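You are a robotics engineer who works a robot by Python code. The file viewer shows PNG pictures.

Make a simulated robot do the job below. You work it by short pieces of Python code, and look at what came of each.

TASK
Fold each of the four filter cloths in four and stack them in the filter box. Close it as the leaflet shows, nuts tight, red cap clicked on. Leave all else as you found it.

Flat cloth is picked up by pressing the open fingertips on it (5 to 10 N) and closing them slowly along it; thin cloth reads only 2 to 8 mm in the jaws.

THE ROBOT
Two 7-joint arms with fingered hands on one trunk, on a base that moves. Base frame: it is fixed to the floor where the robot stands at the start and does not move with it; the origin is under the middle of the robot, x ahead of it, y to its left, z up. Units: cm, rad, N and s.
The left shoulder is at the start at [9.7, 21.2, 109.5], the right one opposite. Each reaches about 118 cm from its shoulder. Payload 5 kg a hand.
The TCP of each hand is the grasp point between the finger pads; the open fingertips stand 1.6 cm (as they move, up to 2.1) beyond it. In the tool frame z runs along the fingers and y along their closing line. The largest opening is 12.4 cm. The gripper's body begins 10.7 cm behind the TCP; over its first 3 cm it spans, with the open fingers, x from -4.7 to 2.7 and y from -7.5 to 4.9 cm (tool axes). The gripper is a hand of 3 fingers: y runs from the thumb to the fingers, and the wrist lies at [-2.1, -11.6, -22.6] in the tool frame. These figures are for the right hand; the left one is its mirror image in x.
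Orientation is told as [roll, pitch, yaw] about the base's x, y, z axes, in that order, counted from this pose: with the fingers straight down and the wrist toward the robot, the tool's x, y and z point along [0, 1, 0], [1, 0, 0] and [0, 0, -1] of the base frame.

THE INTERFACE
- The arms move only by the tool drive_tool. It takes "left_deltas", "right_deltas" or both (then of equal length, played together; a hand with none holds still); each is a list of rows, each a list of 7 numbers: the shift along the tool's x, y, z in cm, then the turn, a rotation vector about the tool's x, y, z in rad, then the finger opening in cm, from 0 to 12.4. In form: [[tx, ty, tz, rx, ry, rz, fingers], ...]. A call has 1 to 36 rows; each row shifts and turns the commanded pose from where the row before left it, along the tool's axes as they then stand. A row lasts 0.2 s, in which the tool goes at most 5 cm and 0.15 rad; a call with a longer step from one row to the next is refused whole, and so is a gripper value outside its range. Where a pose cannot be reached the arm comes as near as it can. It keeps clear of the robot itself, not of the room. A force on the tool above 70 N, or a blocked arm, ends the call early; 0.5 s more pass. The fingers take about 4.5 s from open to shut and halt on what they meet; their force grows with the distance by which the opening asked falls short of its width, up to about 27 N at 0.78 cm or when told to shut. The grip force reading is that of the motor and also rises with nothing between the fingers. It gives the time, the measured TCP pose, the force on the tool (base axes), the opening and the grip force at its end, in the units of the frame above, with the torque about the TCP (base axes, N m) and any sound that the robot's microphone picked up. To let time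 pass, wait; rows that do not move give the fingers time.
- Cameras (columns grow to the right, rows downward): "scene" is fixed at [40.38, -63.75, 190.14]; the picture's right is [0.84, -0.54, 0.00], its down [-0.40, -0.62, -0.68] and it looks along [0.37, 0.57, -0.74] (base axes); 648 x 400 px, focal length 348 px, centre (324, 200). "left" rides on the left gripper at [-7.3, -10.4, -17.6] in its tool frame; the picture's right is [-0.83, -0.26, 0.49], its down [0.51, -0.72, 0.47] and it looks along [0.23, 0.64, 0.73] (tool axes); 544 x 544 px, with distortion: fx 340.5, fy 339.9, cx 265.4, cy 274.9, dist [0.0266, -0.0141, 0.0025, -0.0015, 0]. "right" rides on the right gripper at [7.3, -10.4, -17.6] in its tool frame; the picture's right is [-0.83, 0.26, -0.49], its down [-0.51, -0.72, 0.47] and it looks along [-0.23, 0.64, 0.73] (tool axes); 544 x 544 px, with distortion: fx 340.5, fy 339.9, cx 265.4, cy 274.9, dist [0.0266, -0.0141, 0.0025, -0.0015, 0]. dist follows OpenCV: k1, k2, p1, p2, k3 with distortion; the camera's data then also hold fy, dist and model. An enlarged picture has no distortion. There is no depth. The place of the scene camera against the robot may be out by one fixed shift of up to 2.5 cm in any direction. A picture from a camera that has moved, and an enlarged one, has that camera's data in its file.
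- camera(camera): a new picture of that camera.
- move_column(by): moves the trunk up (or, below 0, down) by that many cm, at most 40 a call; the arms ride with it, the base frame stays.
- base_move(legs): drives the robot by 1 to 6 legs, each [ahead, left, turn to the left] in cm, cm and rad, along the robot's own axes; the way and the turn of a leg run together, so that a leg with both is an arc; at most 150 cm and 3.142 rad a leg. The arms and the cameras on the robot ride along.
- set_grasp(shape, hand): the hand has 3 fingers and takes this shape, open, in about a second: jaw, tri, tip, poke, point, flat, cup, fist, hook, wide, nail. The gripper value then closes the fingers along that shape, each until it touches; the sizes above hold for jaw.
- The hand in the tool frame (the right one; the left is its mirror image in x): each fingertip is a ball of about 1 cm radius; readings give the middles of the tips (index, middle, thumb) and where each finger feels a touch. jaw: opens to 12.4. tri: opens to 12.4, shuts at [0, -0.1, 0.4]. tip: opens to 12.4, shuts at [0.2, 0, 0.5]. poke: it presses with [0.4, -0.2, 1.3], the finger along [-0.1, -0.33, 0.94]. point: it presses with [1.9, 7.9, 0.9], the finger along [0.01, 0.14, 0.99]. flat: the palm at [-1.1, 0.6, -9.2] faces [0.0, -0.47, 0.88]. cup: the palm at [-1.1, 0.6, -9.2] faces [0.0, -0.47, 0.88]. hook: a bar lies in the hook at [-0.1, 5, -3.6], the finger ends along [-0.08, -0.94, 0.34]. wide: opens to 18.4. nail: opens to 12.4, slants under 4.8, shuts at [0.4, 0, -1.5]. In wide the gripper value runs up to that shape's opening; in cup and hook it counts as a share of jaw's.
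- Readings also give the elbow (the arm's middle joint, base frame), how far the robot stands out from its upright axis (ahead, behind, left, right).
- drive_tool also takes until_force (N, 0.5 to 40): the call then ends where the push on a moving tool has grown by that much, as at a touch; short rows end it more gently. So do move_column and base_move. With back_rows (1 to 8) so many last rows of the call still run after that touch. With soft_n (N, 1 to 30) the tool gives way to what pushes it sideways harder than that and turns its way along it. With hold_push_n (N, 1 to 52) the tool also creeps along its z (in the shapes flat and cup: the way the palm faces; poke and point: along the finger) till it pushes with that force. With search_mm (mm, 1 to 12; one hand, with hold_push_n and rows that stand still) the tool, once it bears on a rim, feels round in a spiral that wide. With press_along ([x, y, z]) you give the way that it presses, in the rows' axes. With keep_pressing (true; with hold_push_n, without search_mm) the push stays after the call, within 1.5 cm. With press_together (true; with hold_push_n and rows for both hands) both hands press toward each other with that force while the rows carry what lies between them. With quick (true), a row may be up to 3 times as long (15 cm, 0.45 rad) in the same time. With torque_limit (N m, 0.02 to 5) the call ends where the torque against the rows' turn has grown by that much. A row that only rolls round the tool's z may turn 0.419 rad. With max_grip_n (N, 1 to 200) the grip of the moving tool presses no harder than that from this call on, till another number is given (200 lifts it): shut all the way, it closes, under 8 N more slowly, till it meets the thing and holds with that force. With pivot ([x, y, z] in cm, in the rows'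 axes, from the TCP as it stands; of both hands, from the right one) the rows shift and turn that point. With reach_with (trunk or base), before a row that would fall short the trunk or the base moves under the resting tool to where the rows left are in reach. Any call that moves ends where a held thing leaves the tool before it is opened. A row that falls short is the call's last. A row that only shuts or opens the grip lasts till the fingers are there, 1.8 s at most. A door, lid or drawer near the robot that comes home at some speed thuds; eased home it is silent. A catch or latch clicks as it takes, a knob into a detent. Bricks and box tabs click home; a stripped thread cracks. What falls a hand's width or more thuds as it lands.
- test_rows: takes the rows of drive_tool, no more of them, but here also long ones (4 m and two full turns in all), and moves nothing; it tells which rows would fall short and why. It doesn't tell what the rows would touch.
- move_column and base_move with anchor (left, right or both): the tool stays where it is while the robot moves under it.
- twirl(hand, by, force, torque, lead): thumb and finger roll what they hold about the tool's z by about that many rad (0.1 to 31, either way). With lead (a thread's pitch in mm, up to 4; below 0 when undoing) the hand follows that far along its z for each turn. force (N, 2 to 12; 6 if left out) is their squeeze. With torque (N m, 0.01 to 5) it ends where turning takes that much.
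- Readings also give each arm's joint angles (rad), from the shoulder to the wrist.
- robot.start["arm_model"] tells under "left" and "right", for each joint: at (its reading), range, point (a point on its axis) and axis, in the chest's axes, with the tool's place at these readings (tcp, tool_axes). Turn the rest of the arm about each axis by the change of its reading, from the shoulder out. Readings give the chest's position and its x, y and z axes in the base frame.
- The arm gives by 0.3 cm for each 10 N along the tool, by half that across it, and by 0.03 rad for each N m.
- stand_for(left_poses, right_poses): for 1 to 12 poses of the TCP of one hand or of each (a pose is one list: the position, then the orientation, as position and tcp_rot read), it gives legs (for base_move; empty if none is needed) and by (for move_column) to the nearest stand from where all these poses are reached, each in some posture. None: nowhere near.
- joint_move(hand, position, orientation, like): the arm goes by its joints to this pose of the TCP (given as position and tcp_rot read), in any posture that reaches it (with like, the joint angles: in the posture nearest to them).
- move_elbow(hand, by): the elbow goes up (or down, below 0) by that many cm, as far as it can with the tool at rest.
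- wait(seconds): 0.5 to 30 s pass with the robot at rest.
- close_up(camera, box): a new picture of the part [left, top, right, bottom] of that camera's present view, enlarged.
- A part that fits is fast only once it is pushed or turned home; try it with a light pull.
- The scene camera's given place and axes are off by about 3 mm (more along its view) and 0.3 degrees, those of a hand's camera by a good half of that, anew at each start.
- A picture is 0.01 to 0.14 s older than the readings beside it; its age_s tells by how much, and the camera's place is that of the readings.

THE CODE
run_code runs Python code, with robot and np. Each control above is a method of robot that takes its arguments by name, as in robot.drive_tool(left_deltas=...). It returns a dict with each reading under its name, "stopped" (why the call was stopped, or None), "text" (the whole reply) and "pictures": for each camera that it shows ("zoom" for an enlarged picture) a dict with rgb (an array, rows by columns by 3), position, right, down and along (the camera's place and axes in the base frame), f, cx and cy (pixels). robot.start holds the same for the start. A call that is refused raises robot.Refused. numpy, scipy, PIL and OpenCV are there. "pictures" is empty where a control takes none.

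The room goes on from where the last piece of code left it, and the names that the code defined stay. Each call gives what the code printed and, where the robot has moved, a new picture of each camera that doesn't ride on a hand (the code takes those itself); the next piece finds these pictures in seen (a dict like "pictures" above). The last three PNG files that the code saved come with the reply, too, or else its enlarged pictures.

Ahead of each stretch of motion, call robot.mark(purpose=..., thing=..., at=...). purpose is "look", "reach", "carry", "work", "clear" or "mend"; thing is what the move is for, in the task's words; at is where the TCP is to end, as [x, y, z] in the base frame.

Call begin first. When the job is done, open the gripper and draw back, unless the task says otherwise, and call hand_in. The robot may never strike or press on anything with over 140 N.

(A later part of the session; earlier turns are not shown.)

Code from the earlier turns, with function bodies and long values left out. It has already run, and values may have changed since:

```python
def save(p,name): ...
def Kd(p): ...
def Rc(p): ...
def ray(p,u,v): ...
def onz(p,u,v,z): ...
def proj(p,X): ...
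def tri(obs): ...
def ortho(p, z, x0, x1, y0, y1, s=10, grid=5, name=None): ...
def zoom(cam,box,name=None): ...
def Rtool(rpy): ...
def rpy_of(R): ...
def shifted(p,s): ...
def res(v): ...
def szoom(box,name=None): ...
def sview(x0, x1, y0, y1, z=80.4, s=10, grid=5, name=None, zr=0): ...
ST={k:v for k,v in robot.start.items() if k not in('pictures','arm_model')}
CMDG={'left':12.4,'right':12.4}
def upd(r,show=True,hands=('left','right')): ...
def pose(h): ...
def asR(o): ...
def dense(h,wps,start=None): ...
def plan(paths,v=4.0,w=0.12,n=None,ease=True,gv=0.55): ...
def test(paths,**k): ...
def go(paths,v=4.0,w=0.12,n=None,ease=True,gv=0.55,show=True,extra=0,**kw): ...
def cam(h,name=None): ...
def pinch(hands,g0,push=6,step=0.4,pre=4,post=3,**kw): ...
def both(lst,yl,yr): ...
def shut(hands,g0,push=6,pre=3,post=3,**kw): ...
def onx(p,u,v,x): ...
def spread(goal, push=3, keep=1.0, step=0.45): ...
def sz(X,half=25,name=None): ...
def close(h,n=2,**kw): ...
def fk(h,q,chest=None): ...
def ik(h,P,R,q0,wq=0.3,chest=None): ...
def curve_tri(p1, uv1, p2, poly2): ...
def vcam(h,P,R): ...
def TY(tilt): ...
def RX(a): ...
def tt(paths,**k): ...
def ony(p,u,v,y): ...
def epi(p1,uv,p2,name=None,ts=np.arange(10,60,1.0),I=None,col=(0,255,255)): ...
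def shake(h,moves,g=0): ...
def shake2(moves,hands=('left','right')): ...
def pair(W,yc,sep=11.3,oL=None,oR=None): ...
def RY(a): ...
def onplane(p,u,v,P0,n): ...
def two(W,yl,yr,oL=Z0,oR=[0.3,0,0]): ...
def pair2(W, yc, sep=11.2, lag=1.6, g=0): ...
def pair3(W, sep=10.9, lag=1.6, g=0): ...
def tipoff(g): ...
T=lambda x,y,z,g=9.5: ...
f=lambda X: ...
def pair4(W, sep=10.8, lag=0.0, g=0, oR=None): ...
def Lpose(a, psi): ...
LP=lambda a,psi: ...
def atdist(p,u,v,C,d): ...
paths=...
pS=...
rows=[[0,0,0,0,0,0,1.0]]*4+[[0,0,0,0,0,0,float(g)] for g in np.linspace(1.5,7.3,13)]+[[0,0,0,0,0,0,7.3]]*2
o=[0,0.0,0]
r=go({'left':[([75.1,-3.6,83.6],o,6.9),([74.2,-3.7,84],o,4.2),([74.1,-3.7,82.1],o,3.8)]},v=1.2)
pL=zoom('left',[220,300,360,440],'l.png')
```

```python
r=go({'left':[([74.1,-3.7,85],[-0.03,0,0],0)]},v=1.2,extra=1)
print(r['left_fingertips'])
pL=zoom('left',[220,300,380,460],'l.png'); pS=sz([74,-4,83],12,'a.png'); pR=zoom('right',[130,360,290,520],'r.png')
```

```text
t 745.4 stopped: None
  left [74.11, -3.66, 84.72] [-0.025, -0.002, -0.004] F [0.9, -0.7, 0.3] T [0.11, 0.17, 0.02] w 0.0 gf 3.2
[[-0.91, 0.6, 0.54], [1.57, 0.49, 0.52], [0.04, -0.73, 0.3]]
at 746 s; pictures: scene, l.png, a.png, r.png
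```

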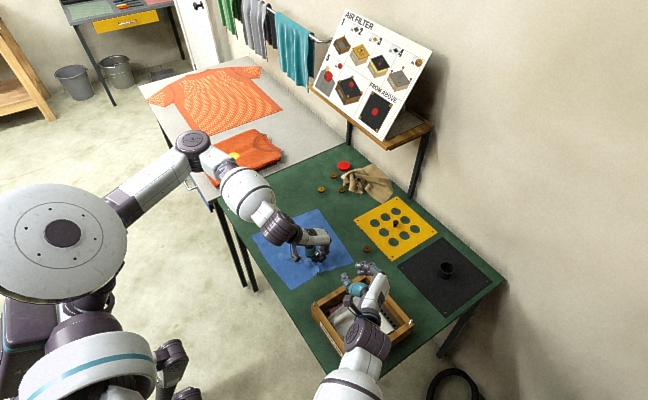

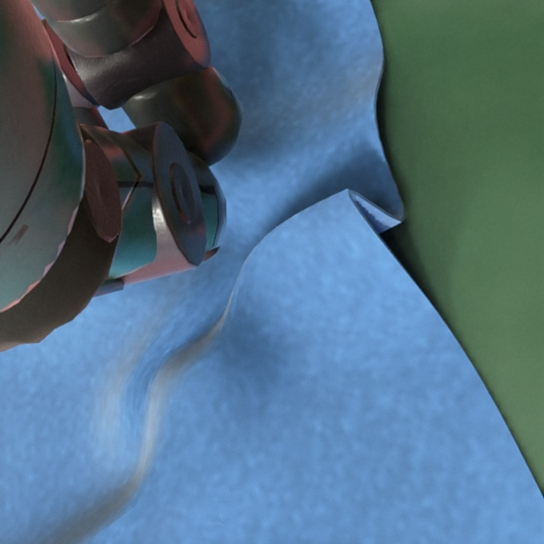

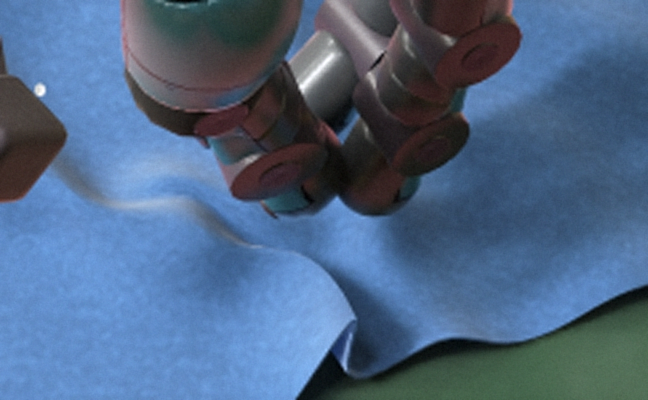

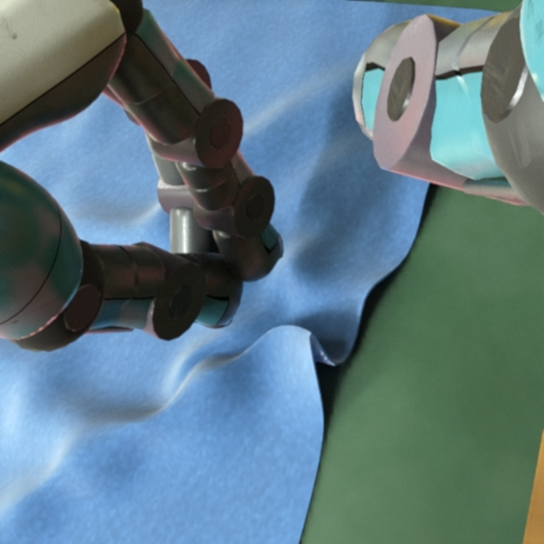

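```python
o=[0,0.0,0]
robot.mark(purpose='mend',thing='blue filter cloth',at=[73.9,-3.9,81.8])
r=go({'left':[([73.9,-4,84],o,2.6),([73.9,-4.0,82.1],o,3.4)]},v=1.2)
rows=[[0,0,0,0,0,0,3.4]]*4+[[0,0,0,0,0,0,float(g)] for g in np.linspace(3.9,10.6,14)]+[[0,0,0,0,0,0,10.6]]*2
r=robot.drive_tool(left_deltas=rows,hold_push_n=5);upd(r,hands=('left',));CMDG['left']=10.6
pL=zoom('left',[180,220,440,480],'l.png'); sview(52,96,-16,30,s=12,name='a.png'); pR=zoom('right',[90,300,334,544],'r.png')
```

```text
t 748.4 stopped: None
  left [73.92, -4.08, 82.04] [-0.009, -0.002, 0.005] F [1.3, -0.5, 0.6] T [0.09, 0.26, 0.0] w 3.12 gf 0.1
t 754.3 stopped: None
  left [73.92, -4.1, 81.61] [-0.003, -0.004, 0.005] F [1.1, -0.1, 5.8] T [0.05, 0.23, -0.03] w 10.6 gf 2.6
   | left_mean force: [1.02, -0.44, 4.4]
   | left_touch: [-, [1.17, 6.46, 1.63], -]
   | right_mean force: [0.67, -1.24, -0.43]
at 755 s; pictures: scene, l.png, a.png, r.png
```

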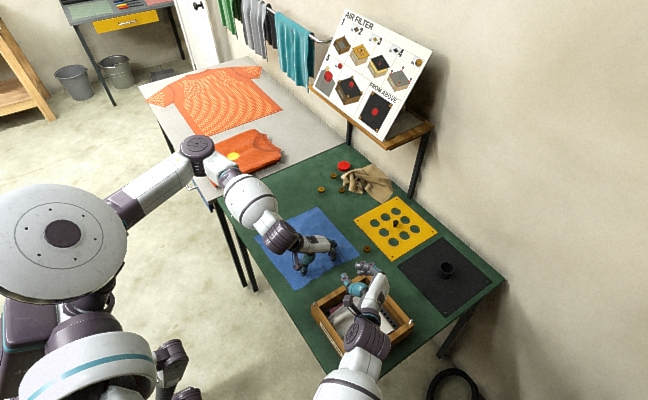

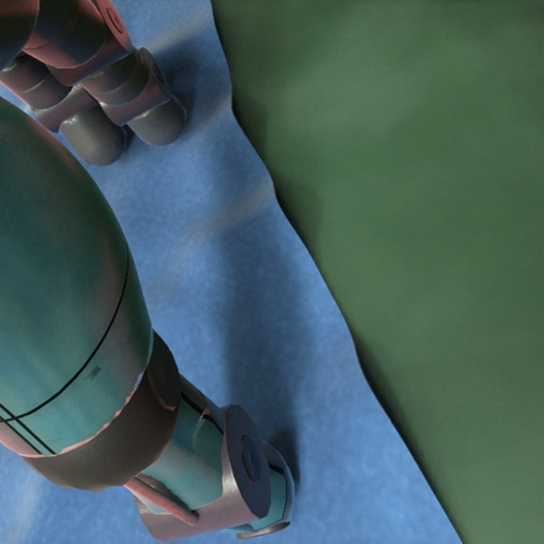

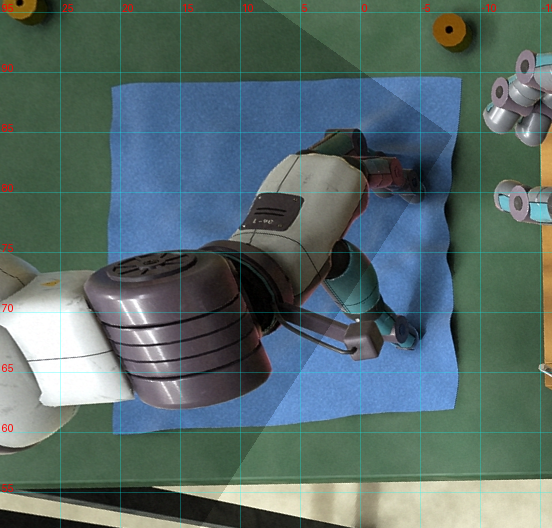

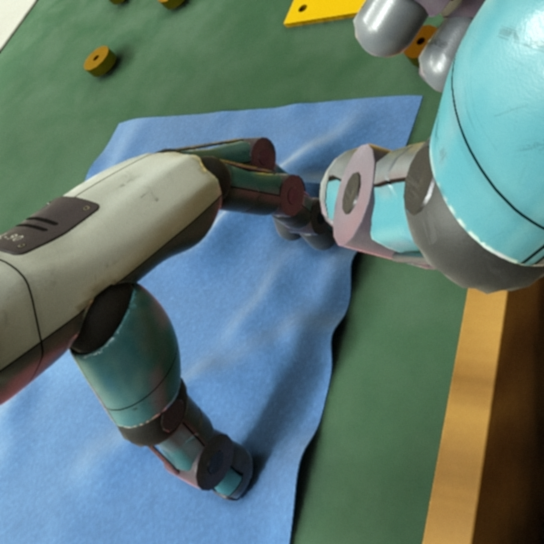

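```python
print([onz(pL,u,v,80.9).round(1) for u,v in [(232,110),(265,165),(275,195),(310,255),(345,320),(358,365),(390,420)]])
o=[0,0.0,0]
r=go({'left':[([74.3,-4.3,83.5],o,10.2),([76.3,-5.8,84],o,4.2),([76.4,-5.9,82.1],o,3.5)]},v=1.4)
rows=[[0,0,0,0,0,0,3.5]]*4+[[0,0,0,0,0,0,1.5]]*3
r=robot.drive_tool(left_deltas=rows,hold_push_n=7);upd(r,hands=('left',));CMDG['left']=1.5
pL=zoom('left',[220,300,360,440],'l.png'); pS=sz([76,-6,82],10,'a.png'); pR=zoom('right',[160,370,280,490],'r.png')
```

```text
[array([78.7, -7.3, 80.9]), array([76.1, -7.5, 80.9]), array([74.9, -7.5, 80.9]), array([72.7, -7.7, 80.9]), array([70.6, -7.9, 80.9]), array([69.4, -7.7, 80.9]), array([67.9, -7.9, 80.9])]
t 758.3 stopped: None
  left [76.36, -5.84, 81.88] [-0.003, 0.0, -0.004] F [1.0, -0.4, 0.5] T [0.08, 0.2, 0.01] w 3.57 gf 0.2
t 761.1 stopped: None
  left [76.31, -5.89, 81.56] [-0.005, 0.0, -0.004] F [0.3, -0.3, 5.3] T [0.07, 0.33, -0.01] w 1.41 gf 2.5
   | left_mean force: [0.09, -0.33, 5.66]
   | left_touch: [-, -, [-0.42, -1.77, 1.43]]
   | right_mean force: [0.71, -1.03, -0.49]
at 761 s; pictures: scene, l.png, a.png, r.png
```

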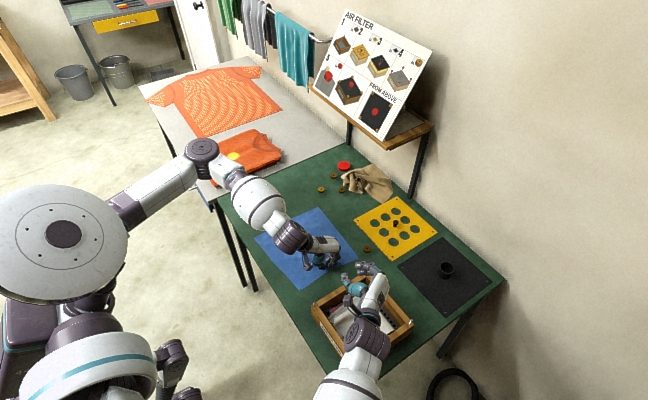

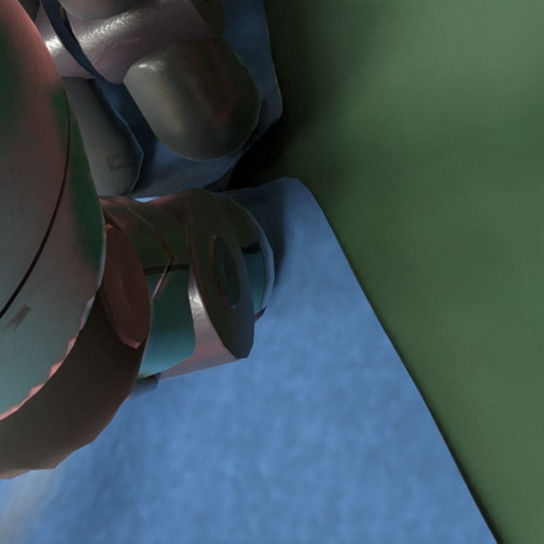

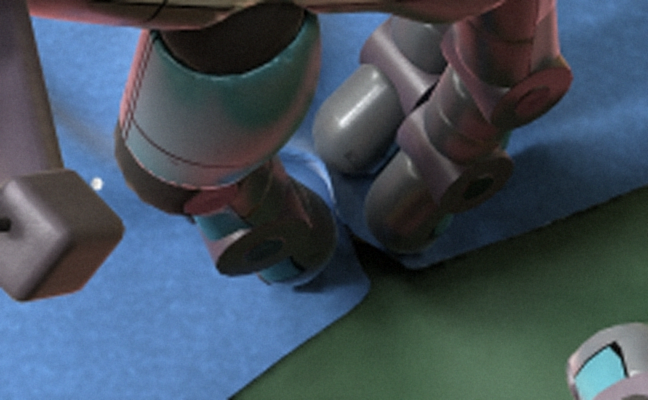

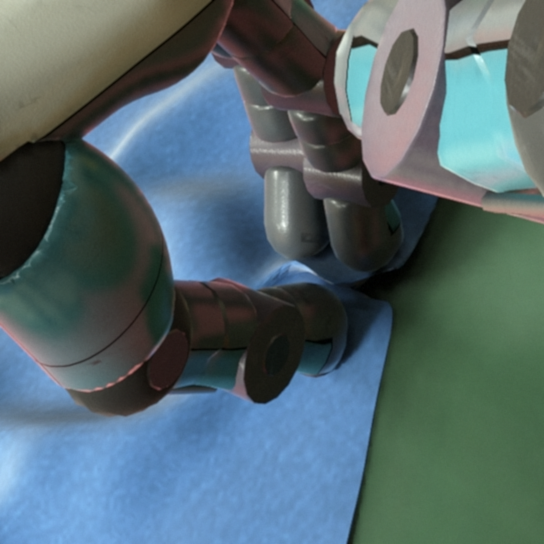

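```python
shut(('left',),1.5,push=5,pre=1,post=3,max_grip_n=7)
sview(52,96,-16,30,s=12,name='a.png')
r=go({'left':[([76.3,-5.8,85.5],[-0.05,0,0],0)]},v=1.2,extra=1)
print(r['left_fingertips'])
pL=zoom('left',[220,300,380,460],'l.png'); pR=zoom('right',[130,360,290,520],'r.png')
```

```text
t 762.5 stopped: None
  left [76.42, -5.92, 81.58] [-0.002, 0.002, -0.004] F [0.7, -0.2, 5.1] T [0.09, 0.19, 0.02] w 0.87 gf 6.6
   | left_mean force: [0.96, -0.47, 5.17]
   | left_touch: [[-1.4, 1.03, 1.51], -, -]
   | right_mean force: [0.71, -1.01, -0.48]
   tips [[-0.79, 0.89, 0.36], [1.47, 1.08, 0.4], [0.0, -1.12, 0.15]]
t 764.2 stopped: stopped in row 6 (left hand): the held thing left the tool; the commanded pose is now the measured one
  left [76.3, -5.77, 85.23] [-0.049, -0.002, 0.005] F [1.1, -0.4, 0.2] T [0.08, 0.19, -0.01] w 0.04 gf 0.1
[[-0.94, 0.81, 0.56], [1.51, 0.92, 0.54], [0.07, -1.14, 0.28]]
at 764 s; pictures: scene, a.png, l.png, r.png
```

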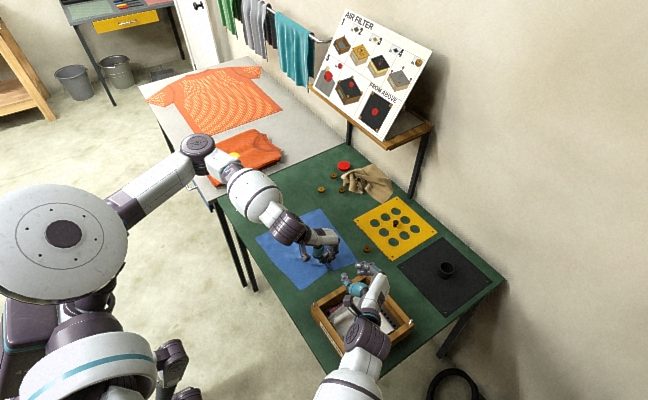

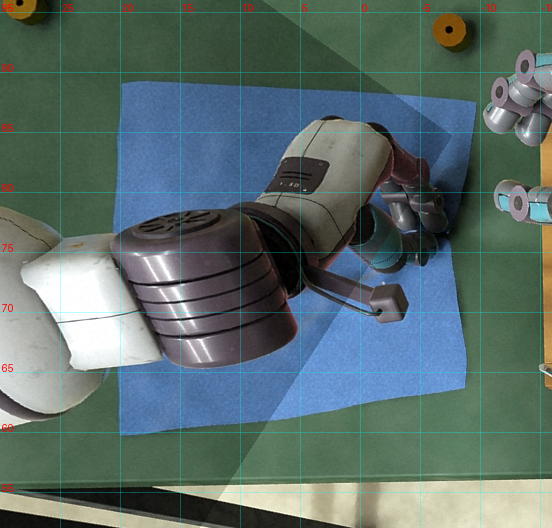

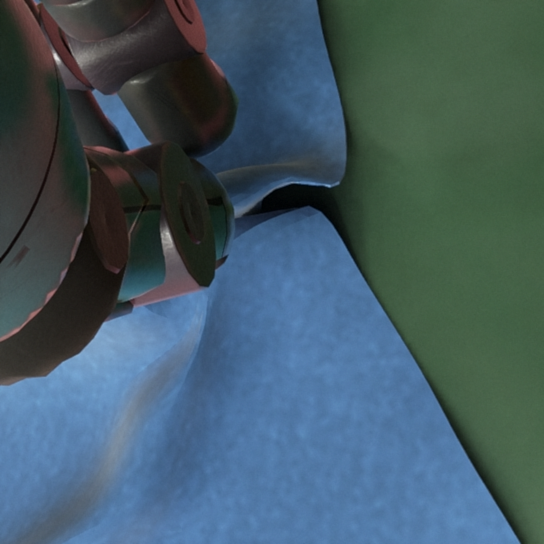

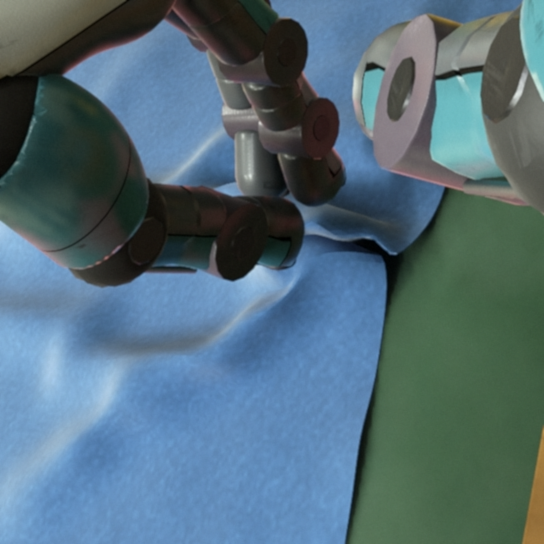

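```python
pS=sz([76,-5,82],9,'a.png')
```

```text
at 764 s; pictures: a.png
```

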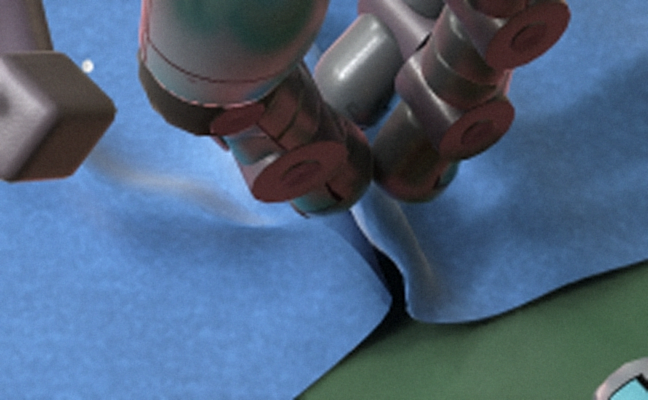

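```python
robot.mark(purpose='reach',thing='blue filter cloth',at=[76.2,-5.1,82.1])
r=robot.drive_tool(left_deltas=[[0,0,0,0,0,0,2.4]]);upd(r,show=False);CMDG['left']=2.4
pS=sz([76,-5,82],9,'a.png')
r=go({'left':[([76.2,-5.1,82.05],[0,0,0],2.4)]},v=1.1)
pL=zoom('left',[220,300,360,440],'l.png')
close('left',3,max_grip_n=7)
pR=zoom('right',[160,370,280,490],'r.png')
```

```text
t 766.5 stopped: None
  left [76.2, -5.06, 82.05] [0.0, 0.004, -0.003] F [1.2, -0.5, 0.7] T [0.09, 0.25, 0.01] w 2.28 gf 0.1
t 768.7 stopped: None
  left [76.2, -5.08, 82.09] [0.0, 0.004, -0.003] F [1.3, -0.4, 0.7] T [0.08, 0.25, 0.0] w 0.0 gf 6.9
   | left_mean force: [1.2, -0.55, 0.5]
   | right_mean force: [0.82, -1.15, -0.37]
   tips [[-0.94, 0.67, 0.6], [1.59, 0.75, 0.57], [0.02, -1.14, 0.52]]
at 769 s; pictures: scene, a.png, l.png, r.png
```

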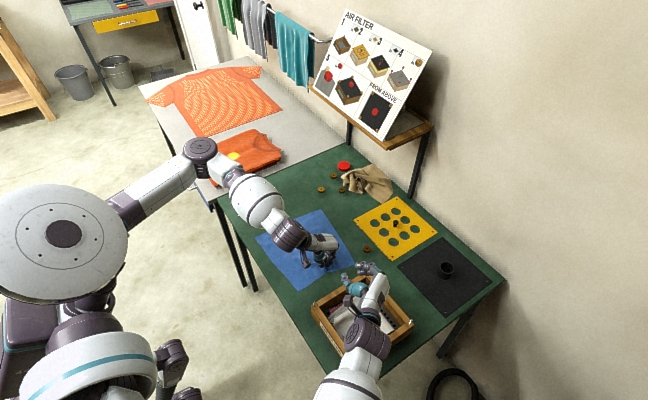

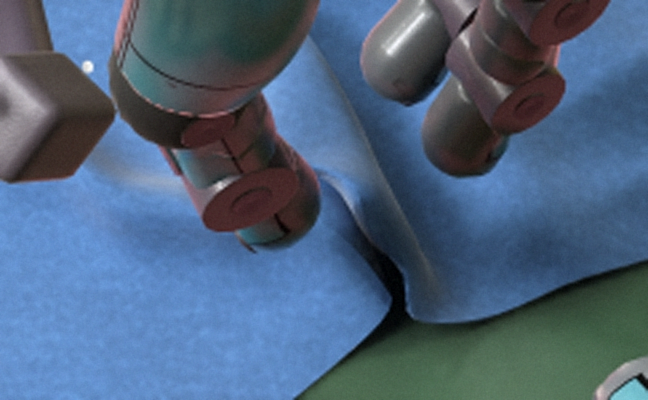

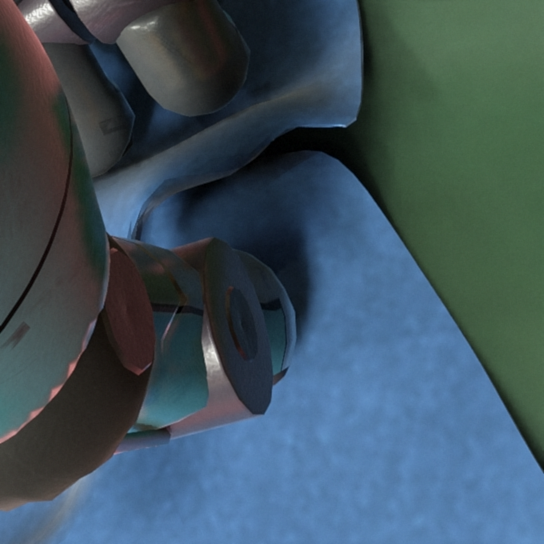

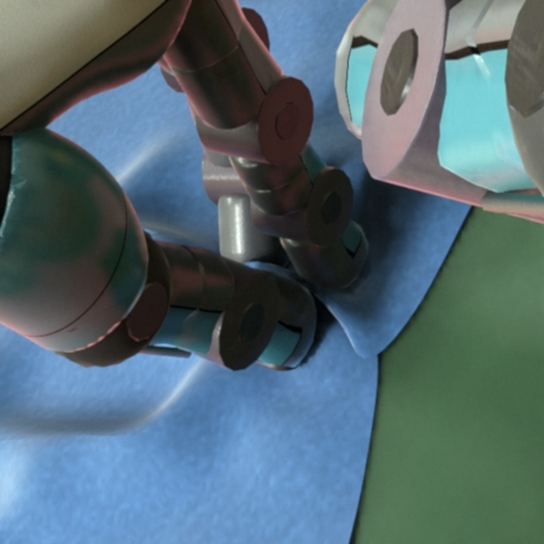

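```python
paths={'left':[([76.2,-4.6,88],[-0.1,0,0],0),([76,-3.2,94],[-0.3,0,0],0),([75.8,-2,99],[-0.5,0,0],0)]}
robot.mark(purpose='work',thing='blue filter cloth',at=[75.8,-2,99])
r=go(paths,v=2,extra=2)
print(r['left_fingertips'])
pS=sz([75,-3,90],24,'a.png'); pR=zoom('right',[90,270,320,500],'r.png'); pL=zoom('left',[210,310,420,520],'l.png')
```

```text
t 771.4 stopped: None
  left [75.71, -1.98, 98.99] [-0.496, -0.003, 0.004] F [1.2, -0.5, -0.2] T [0.08, 0.17, -0.08] w 0.0 gf 7.4
   | left_mean force: [1.1, -0.29, 0.13]
   | right_mean force: [0.74, -1.48, -0.42]
[[-0.94, 0.67, 0.6], [1.56, 0.75, 0.55], [0.02, -1.14, 0.52]]
at 772 s; pictures: scene, a.png, r.png, l.png
```

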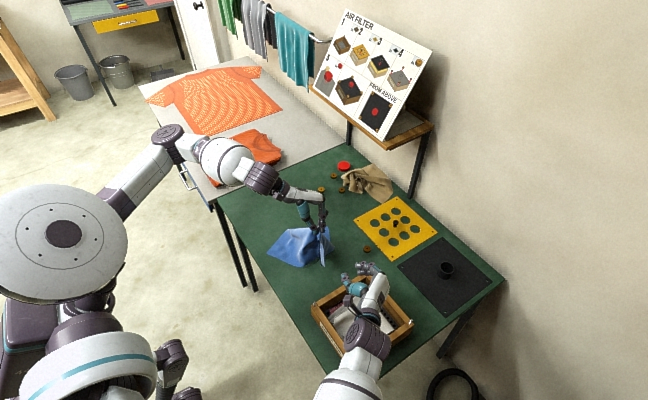

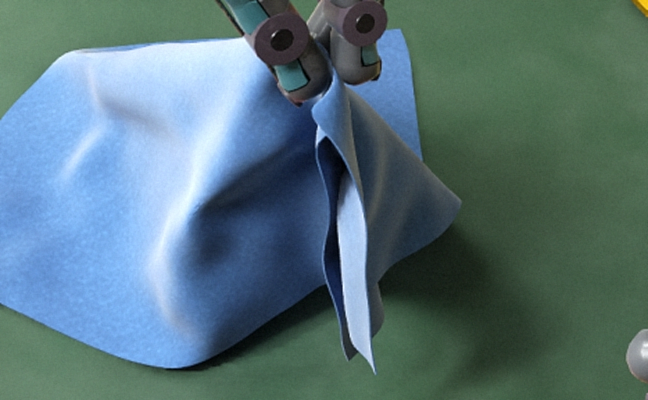

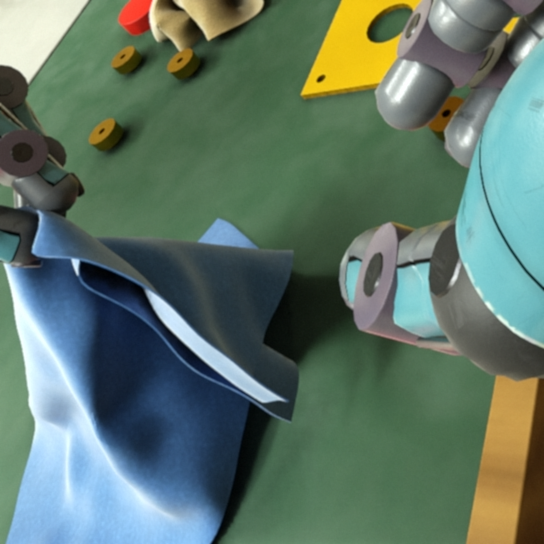

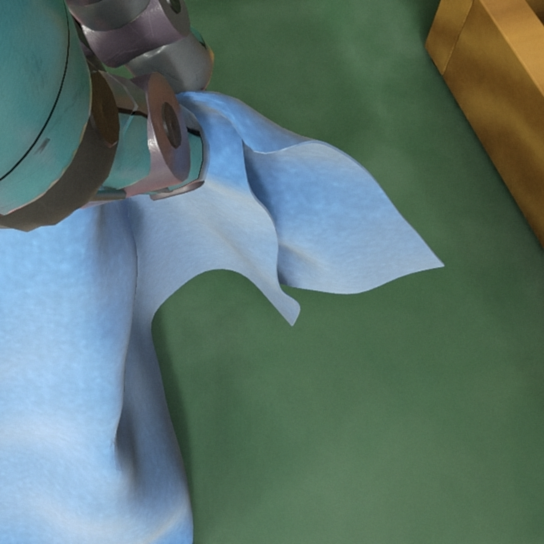

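```python
PL,RL=pose('left')
A=tri([(pS,347,361),(pR,291,421),(pL,293,325)]);Bc=tri([(pS,375,375),(pR,288,402),(pL,444,266)])
print(A,np.linalg.norm(A[0]-PL),Bc,np.linalg.norm(Bc[0]-PL))
LA=[(243,140),(248,185),(272,220),(278,285),(299,308),(293,325)];LB=[(243,140),(265,153),(310,140),(345,152),(380,185),(410,228),(444,266)]
for uv in [(80,280),(130,310),(175,350),(215,380),(255,400)]: 
    a=curve_tri(pR,uv,pL,LA);print('A',a,np.linalg.norm(a[0]-PL).round(1))
for uv in [(110,268),(150,290),(190,330),(240,368)]: 
    a=curve_tri(pR,uv,pL,LB);print('B',a,np.linalg.norm(a[0]-PL).round(1))
print('B side',curve_tri(pR,(298,368),pL,[(444,266),(400,277),(360,292),(285,287)]),'A side',curve_tri(pS,(300,300),pL,[(293,325),(260,290),(230,270),(190,280),(155,315)]))
```

```text
(array([73.64, -6.38, 83.94]), [0.14, 0.11, 0.04]) 15.813815447961737 (array([ 72.63, -10.49,  89.3 ]), [0.16, 0.1, 0.06]) 13.261200765761334
A (array([74.1, -4.2, 96.3]), 0.0, array([248., 181.])) 3.8
A (array([74.1, -4.8, 94. ]), 0.0, array([268., 214.])) 6.0
A (array([73.7, -5.1, 91.2]), 0.01, array([276., 261.])) 8.6
A (array([73.5, -5.5, 88.7]), 0.0, array([284., 292.])) 11.1
A (array([73.5, -6.2, 86.6]), 0.0, array([297., 306.])) 13.3
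B (array([74.5, -6.2, 96.7]), 0.0, array([319., 143.])) 5.0
B (array([74.3, -7.3, 95.3]), 0.0, array([355., 162.])) 6.6
B (array([73.5, -8.4, 93.6]), 0.0, array([392., 203.])) 8.7
B (array([73.1, -9.4, 91.4]), 0.0, array([418., 238.])) 10.9
B side (array([75.2, -6.4, 84.8]), 0.47, array([285., 287.])) A side (array([72.3, -5.5, 88.5]), 0.22, array([293., 325.]))
at 772 s; pictures: none, as the robot has not moved
```

```python
pS=sz([75,-4,96],8,'a.png'); pR=zoom('right',[80,340,170,430],'r.png'); pL=zoom('left',[260,330,360,430],'l.png')
```

```text
at 772 s; pictures: a.png, r.png, l.png
```

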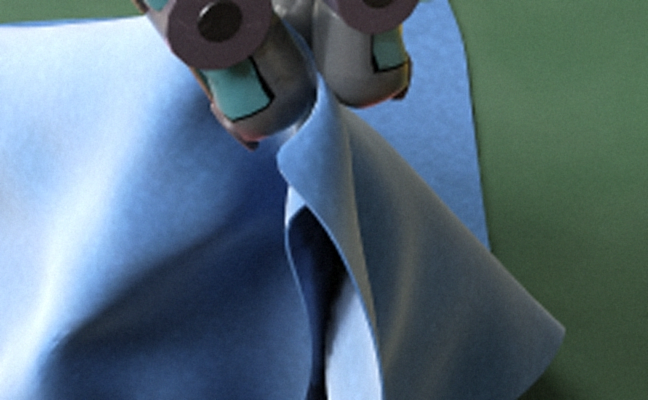

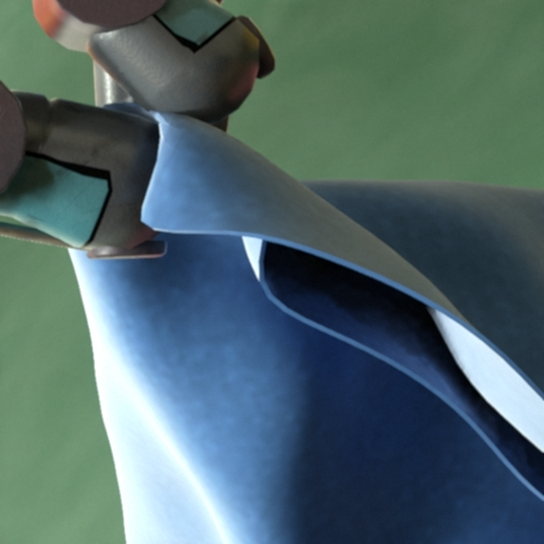

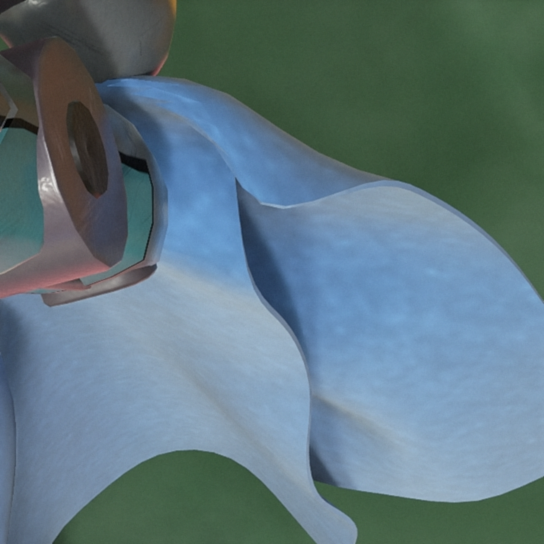

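```python
print(pose('left'),pose('right'),CMDG)
pL=cam('left','L.png'); pR=cam('right','R.png')
pS=sz([74,0,90],25,'S.png')
```

```text
(array([75.71, -1.98, 98.99]), array([[-0.  ,  1.  ,  0.  ],
       [ 0.88,  0.  , -0.48],
       [-0.48,  0.  , -0.88]])) (array([ 75.02, -21.97,  99.98]), array([[-0.  ,  1.  ,  0.  ],
       [ 0.49, -0.  ,  0.87],
       [ 0.87,  0.  , -0.49]])) {'left': 0.0, 'right': 3.0}
at 772 s; pictures: L.png, R.png, S.png
```

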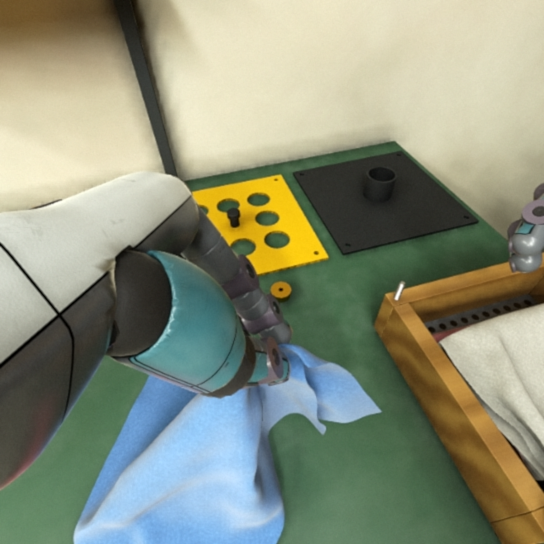

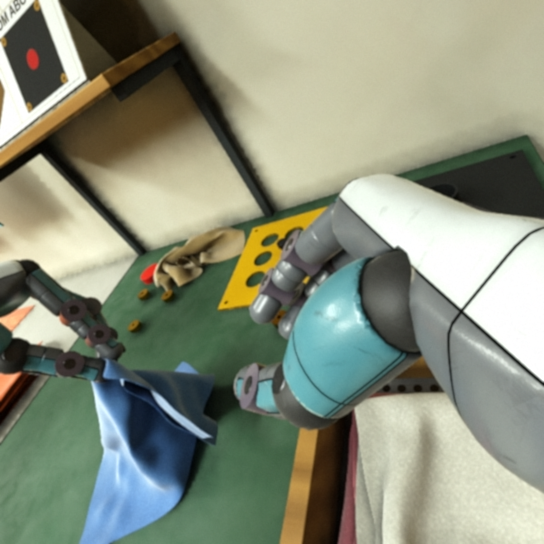

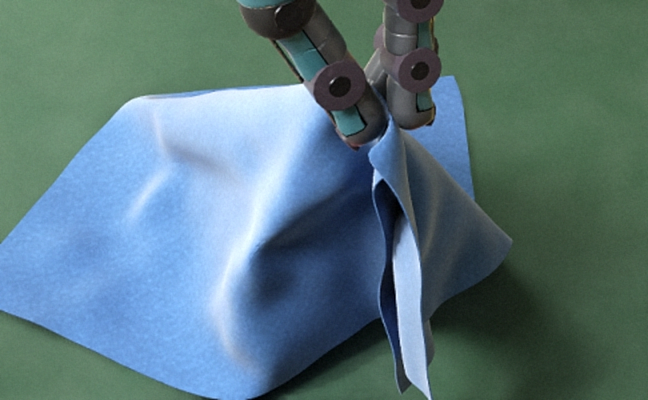

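```python
zR=zoom('right',[70,320,240,490],'R.png')
zL=zoom('left',[230,310,400,480],'L.png')
pS=sz([74,-4,91],16,'S.png')
print(robot.wait.__doc__ if False else '')
for k in ['left','right']:
    print(k, ST[k] if k in ST else None)
```

```text
left None
right None
at 772 s; pictures: R.png, L.png, S.png
```

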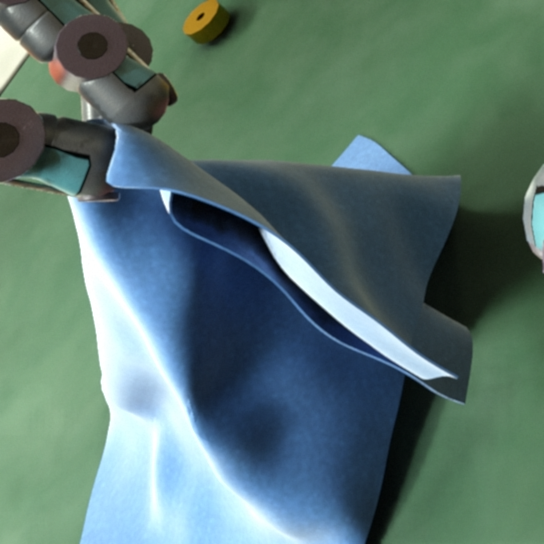

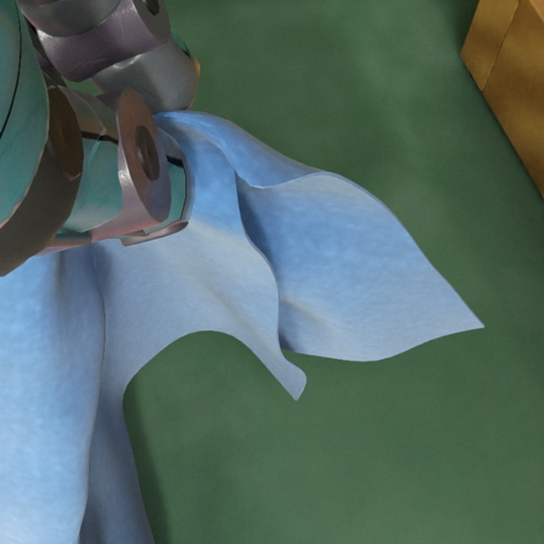

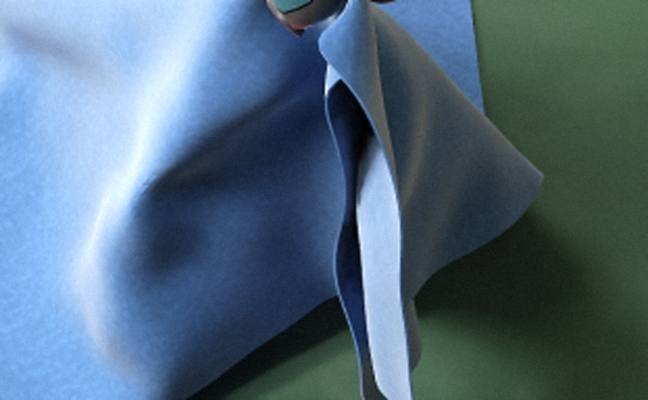

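```python
robot.mark(purpose='work',thing='blue filter cloth',at=[75.7,-2,103])
P={'left':[([75.7,-2.0,103],[-0.15,0,0],0)]}
if tt(P,v=1.5,w=0.06): r=go(P,v=1.5,w=0.06)
pL=cam('left'); pR=cam('right')
def zat(h,p,X,half,name):
    u,v=proj(p,X)[0]; u=min(max(u,half),544-half); v=min(max(v,half),544-half); return zoom(h,[u-half,v-half,u+half,v+half],name)
zR=zat('right',pR,[74,-4,96],100,'R.png')
zL=zat('left',pL,[74,-4,96],90,'L.png')
pS=sz([74,-4,94],20,'S.png')
```

```text
8 every row is in reach
t 774.0 stopped: None
  left [75.72, -1.98, 102.98] [-0.156, -0.004, 0.003] F [1.0, -0.5, 0.2] T [0.1, 0.19, -0.01] w 0.0 gf 6.9
at 774 s; pictures: scene, R.png, L.png, S.png
```

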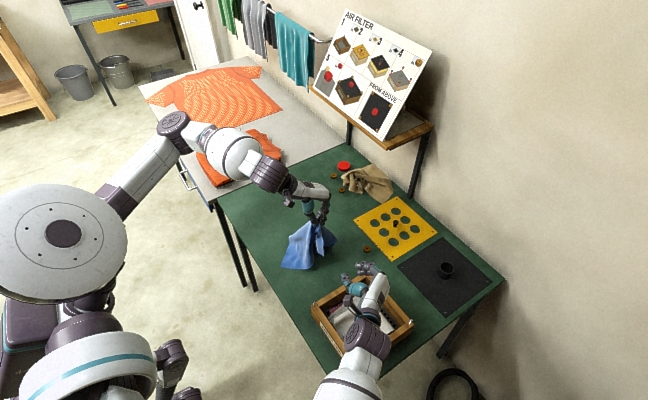

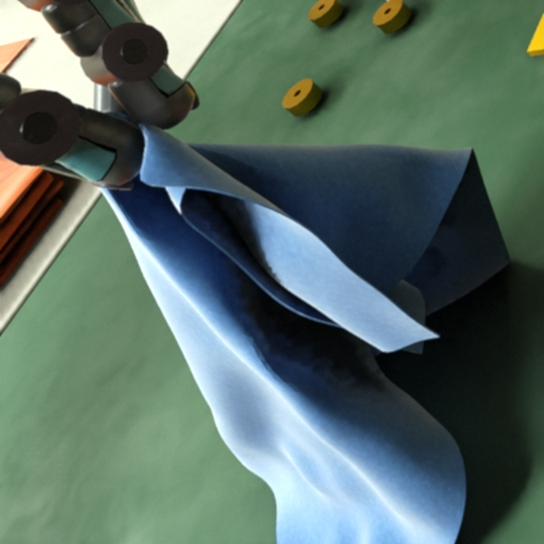

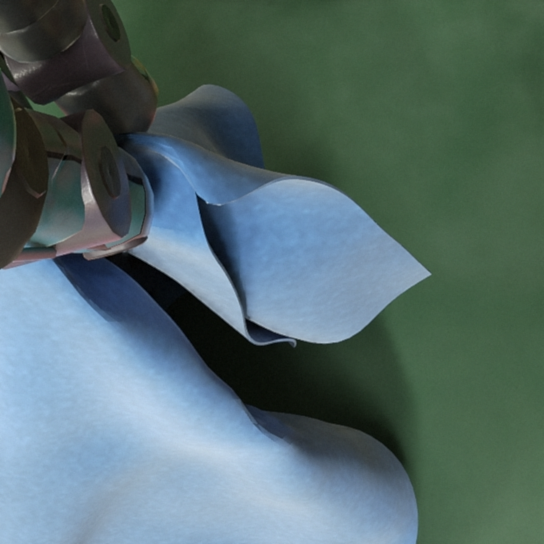

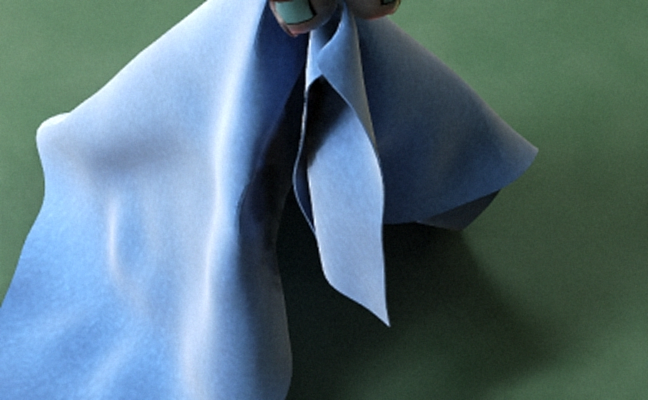

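```python
print('B',tri([(zR,439,337),(zL,430,274),(pS,389,326)]))
print('A',tri([(zR,423,353),(zL,295,346)]))
print('B cone',tri([(zR,383,352),(zL,330,343),(pS,327,283)]))
print('bulge +x',tri([(zR,472,149),(zL,207,86),(pS,538,149)]))
print('far corner',tri([(zR,509,262),(pS,462,230)]))
pS2=sz([74,3,88],38,'S.png')
pL=cam('left','L.png'); pR=cam('right','R.png')
```

```text
B (array([74.14, -7.63, 91.03]), [0.07, 0.02, 0.05])
A (array([74.9 , -3.05, 87.24]), [0.13, 0.13])
B cone (array([73.69, -4.36, 90.18]), [0.17, 0.08, 0.2])
bulge +x (array([82.86, -3.82, 90.07]), [0.08, 0.04, 0.08])
far corner (array([81.86, -0.49, 81.96]), [0.06, 0.06])
at 774 s; pictures: S.png, L.png, R.png
```

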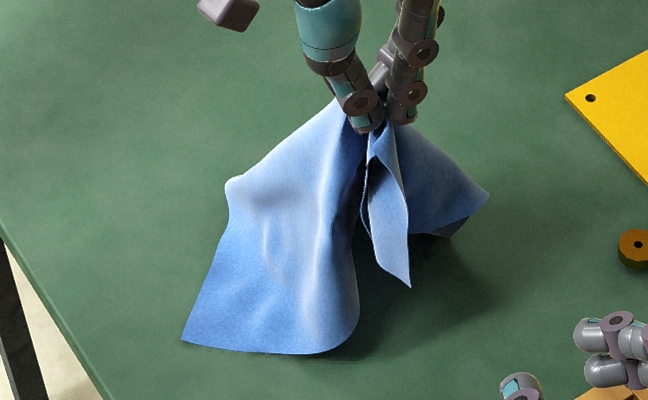

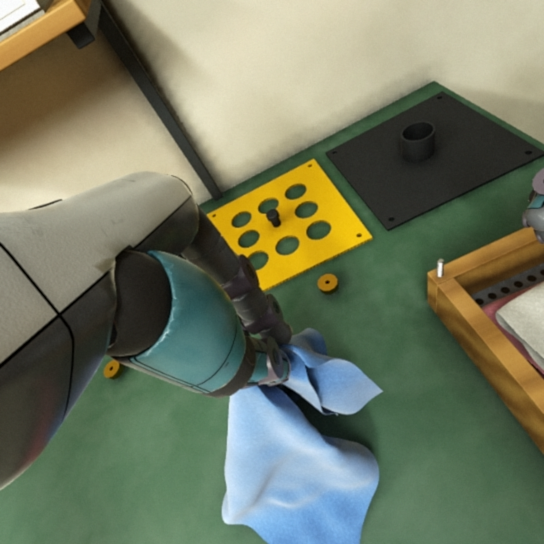

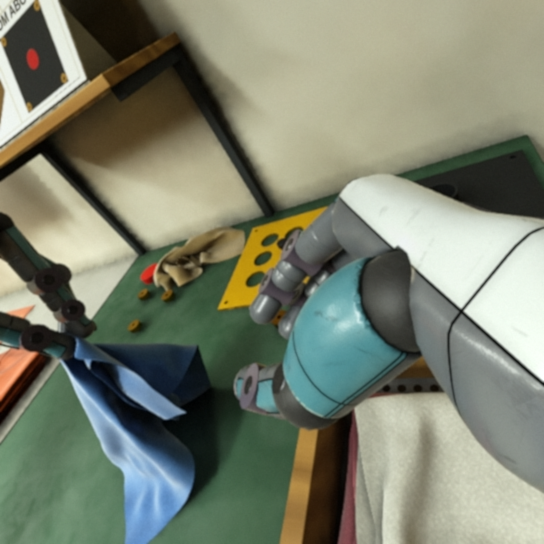

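```python
robot.mark(purpose='work',thing='blue filter cloth',at=[75.7,-4.5,102])
P={'left':[([75.7,-4.5,102],[-0.6,0,0],0)]}
if tt(P,v=1.5,w=0.06): r=go(P,v=1.5,w=0.06)
pL=cam('left'); pR=cam('right')
zR=zat('right',pR,[75,-8,95],110,'R.png')
zL=zat('left',pL,[75,-8,95],100,'L.png')
pS=sz([74,-6,93],24,'S.png')
```

```text
9 every row is in reach
t 776.7 stopped: None
  left [75.72, -4.5, 102.0] [-0.602, 0.002, -0.005] F [1.3, -0.1, 0.2] T [0.07, 0.21, -0.13] w 0.0 gf 7.5
at 777 s; pictures: scene, R.png, L.png, S.png
```

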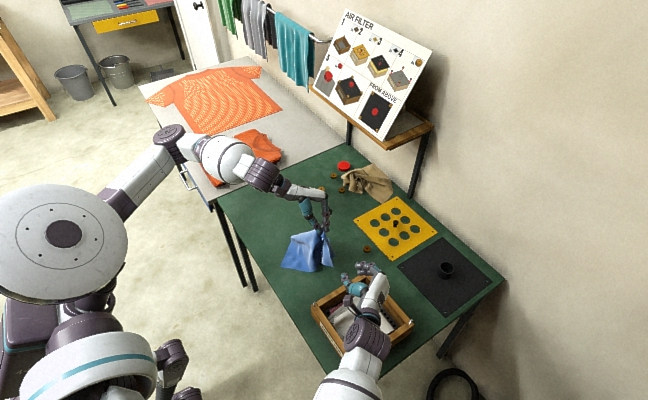

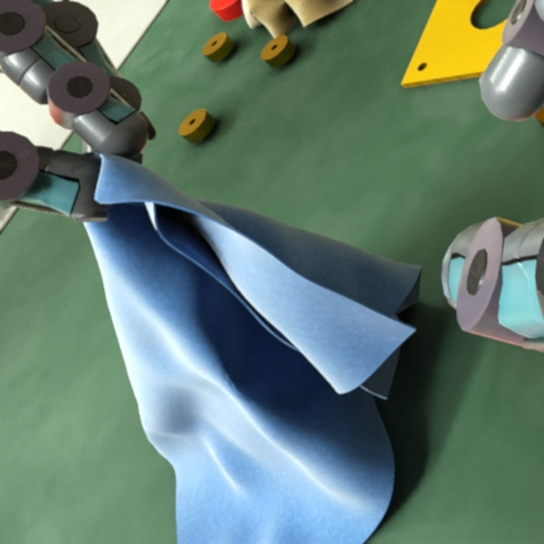

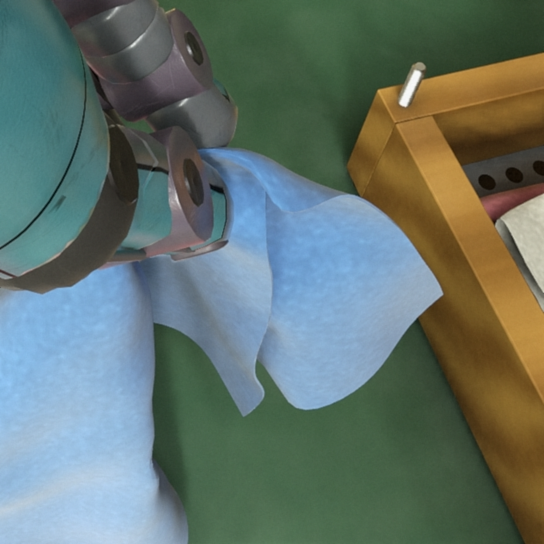

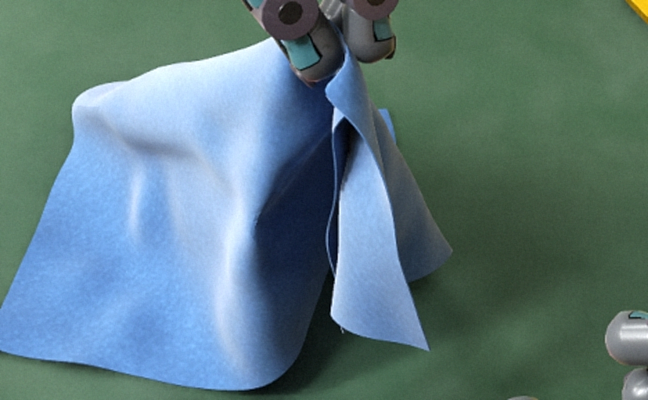

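```python
TL=pose('left')[0]
def rep(n,X):
    X,res=X; d=X-TL; print(n,X,res,'d %.1f ang %.0f'%(np.linalg.norm(d),np.degrees(np.arctan2(-d[1],-d[2]))))
rep('B',tri([(zR,416,329),(zL,442,293),(pS,428,350)]))
rep('Bcone',tri([(zR,340,394),(zL,300,408),(pS,331,316)]))
rep('A',tri([(zR,386,399),(zL,244,416)]))
rep('peak',tri([(zR,420,266),(pS,452,251)]))
```

```text
B [ 74.02 -13.64  92.83] [0.18, 0.02, 0.17] d 13.1 ang 45
Bcone [72.58 -8.81 90.17] [0.12, 0.01, 0.13] d 13.0 ang 20
A [73.78 -7.83 86.59] [0.1, 0.1] d 15.9 ang 12
peak [79.79 -6.98 86.53] [0.11, 0.11] d 16.2 ang 9
at 777 s; pictures: none, as the robot has not moved
```

```python
robot.mark(purpose='mend',thing='blue filter cloth',at=[73.6,-11.0,93.4])
oR1=[1.3,0,0.2]
G=np.array([73.6,-11.0,93.4]); zt=Rtool(oR1)[:,2]
P={'right':[(G-6*zt,oR1,3.0),(G,oR1,2.6)]}
if tt(P,v=2.5): r=go(P,v=2.5)
pL=cam('left'); pR=cam('right')
zR=zat('right',pR,G,70,'R.png')
zL=zat('left',pL,G,80,'L.png')
pS=sz(G,14,'S.png')
```

```text
7 every row is in reach
t 778.9 stopped: None
  right [73.63, -10.99, 93.34] [1.298, 0.001, 0.199] F [1.0, -1.1, -0.6] T [0.1, 0.05, 0.17] w 2.74 gf 0.0
at 779 s; pictures: scene, R.png, L.png, S.png
```

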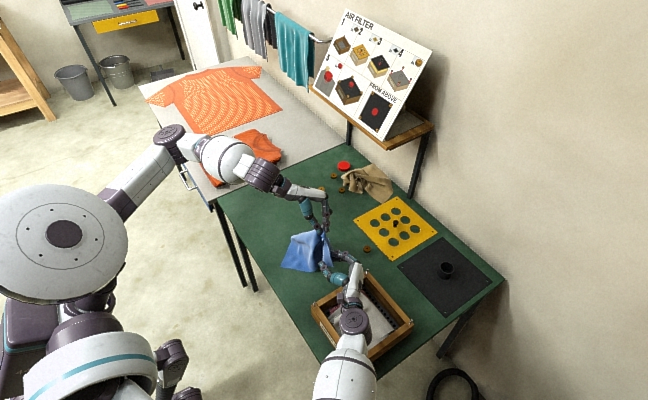

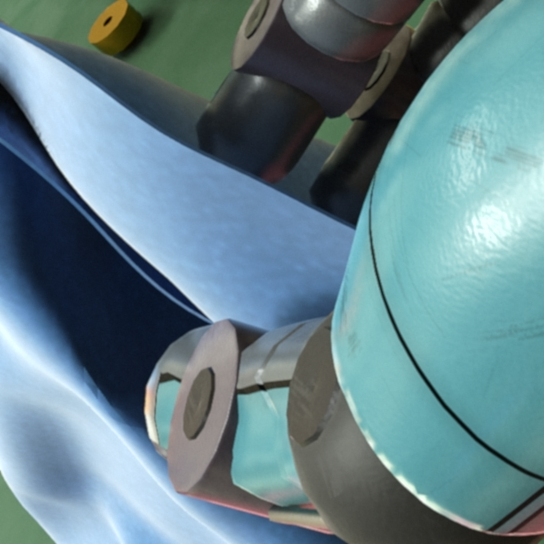

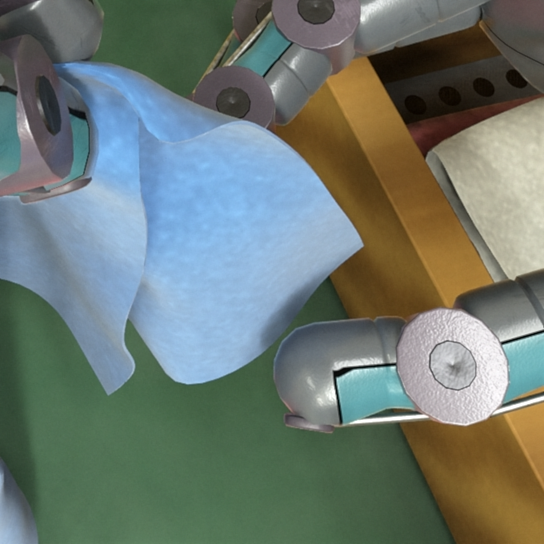

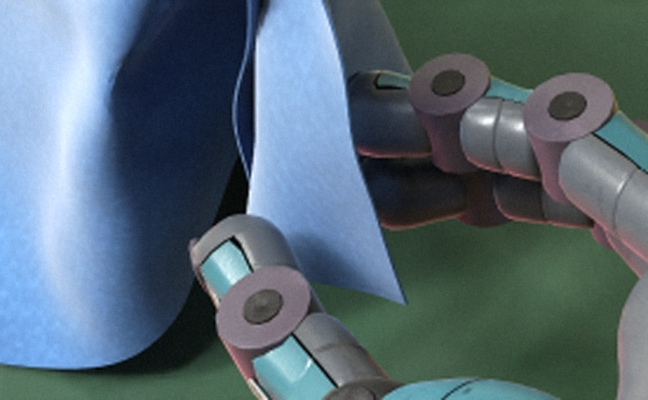

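```python
r=close('right',2,max_grip_n=7)
pL=cam('left'); zL=zat('left',pL,G,80,'L.png')
```

```text
t 780.8 stopped: None
  right [73.62, -11.01, 93.35] [1.297, 0.002, 0.199] F [1.0, -1.2, -0.5] T [0.09, 0.06, 0.16] w 0.0 gf 7.0
   | left_mean force: [1.22, -0.3, -0.06]
   | right_mean force: [0.96, -0.99, -0.5]
   tips [[0.89, 0.56, 0.57], [-1.59, 0.3, 0.55], [-0.09, -1.14, 0.5]]
at 781 s; pictures: scene, L.png
```

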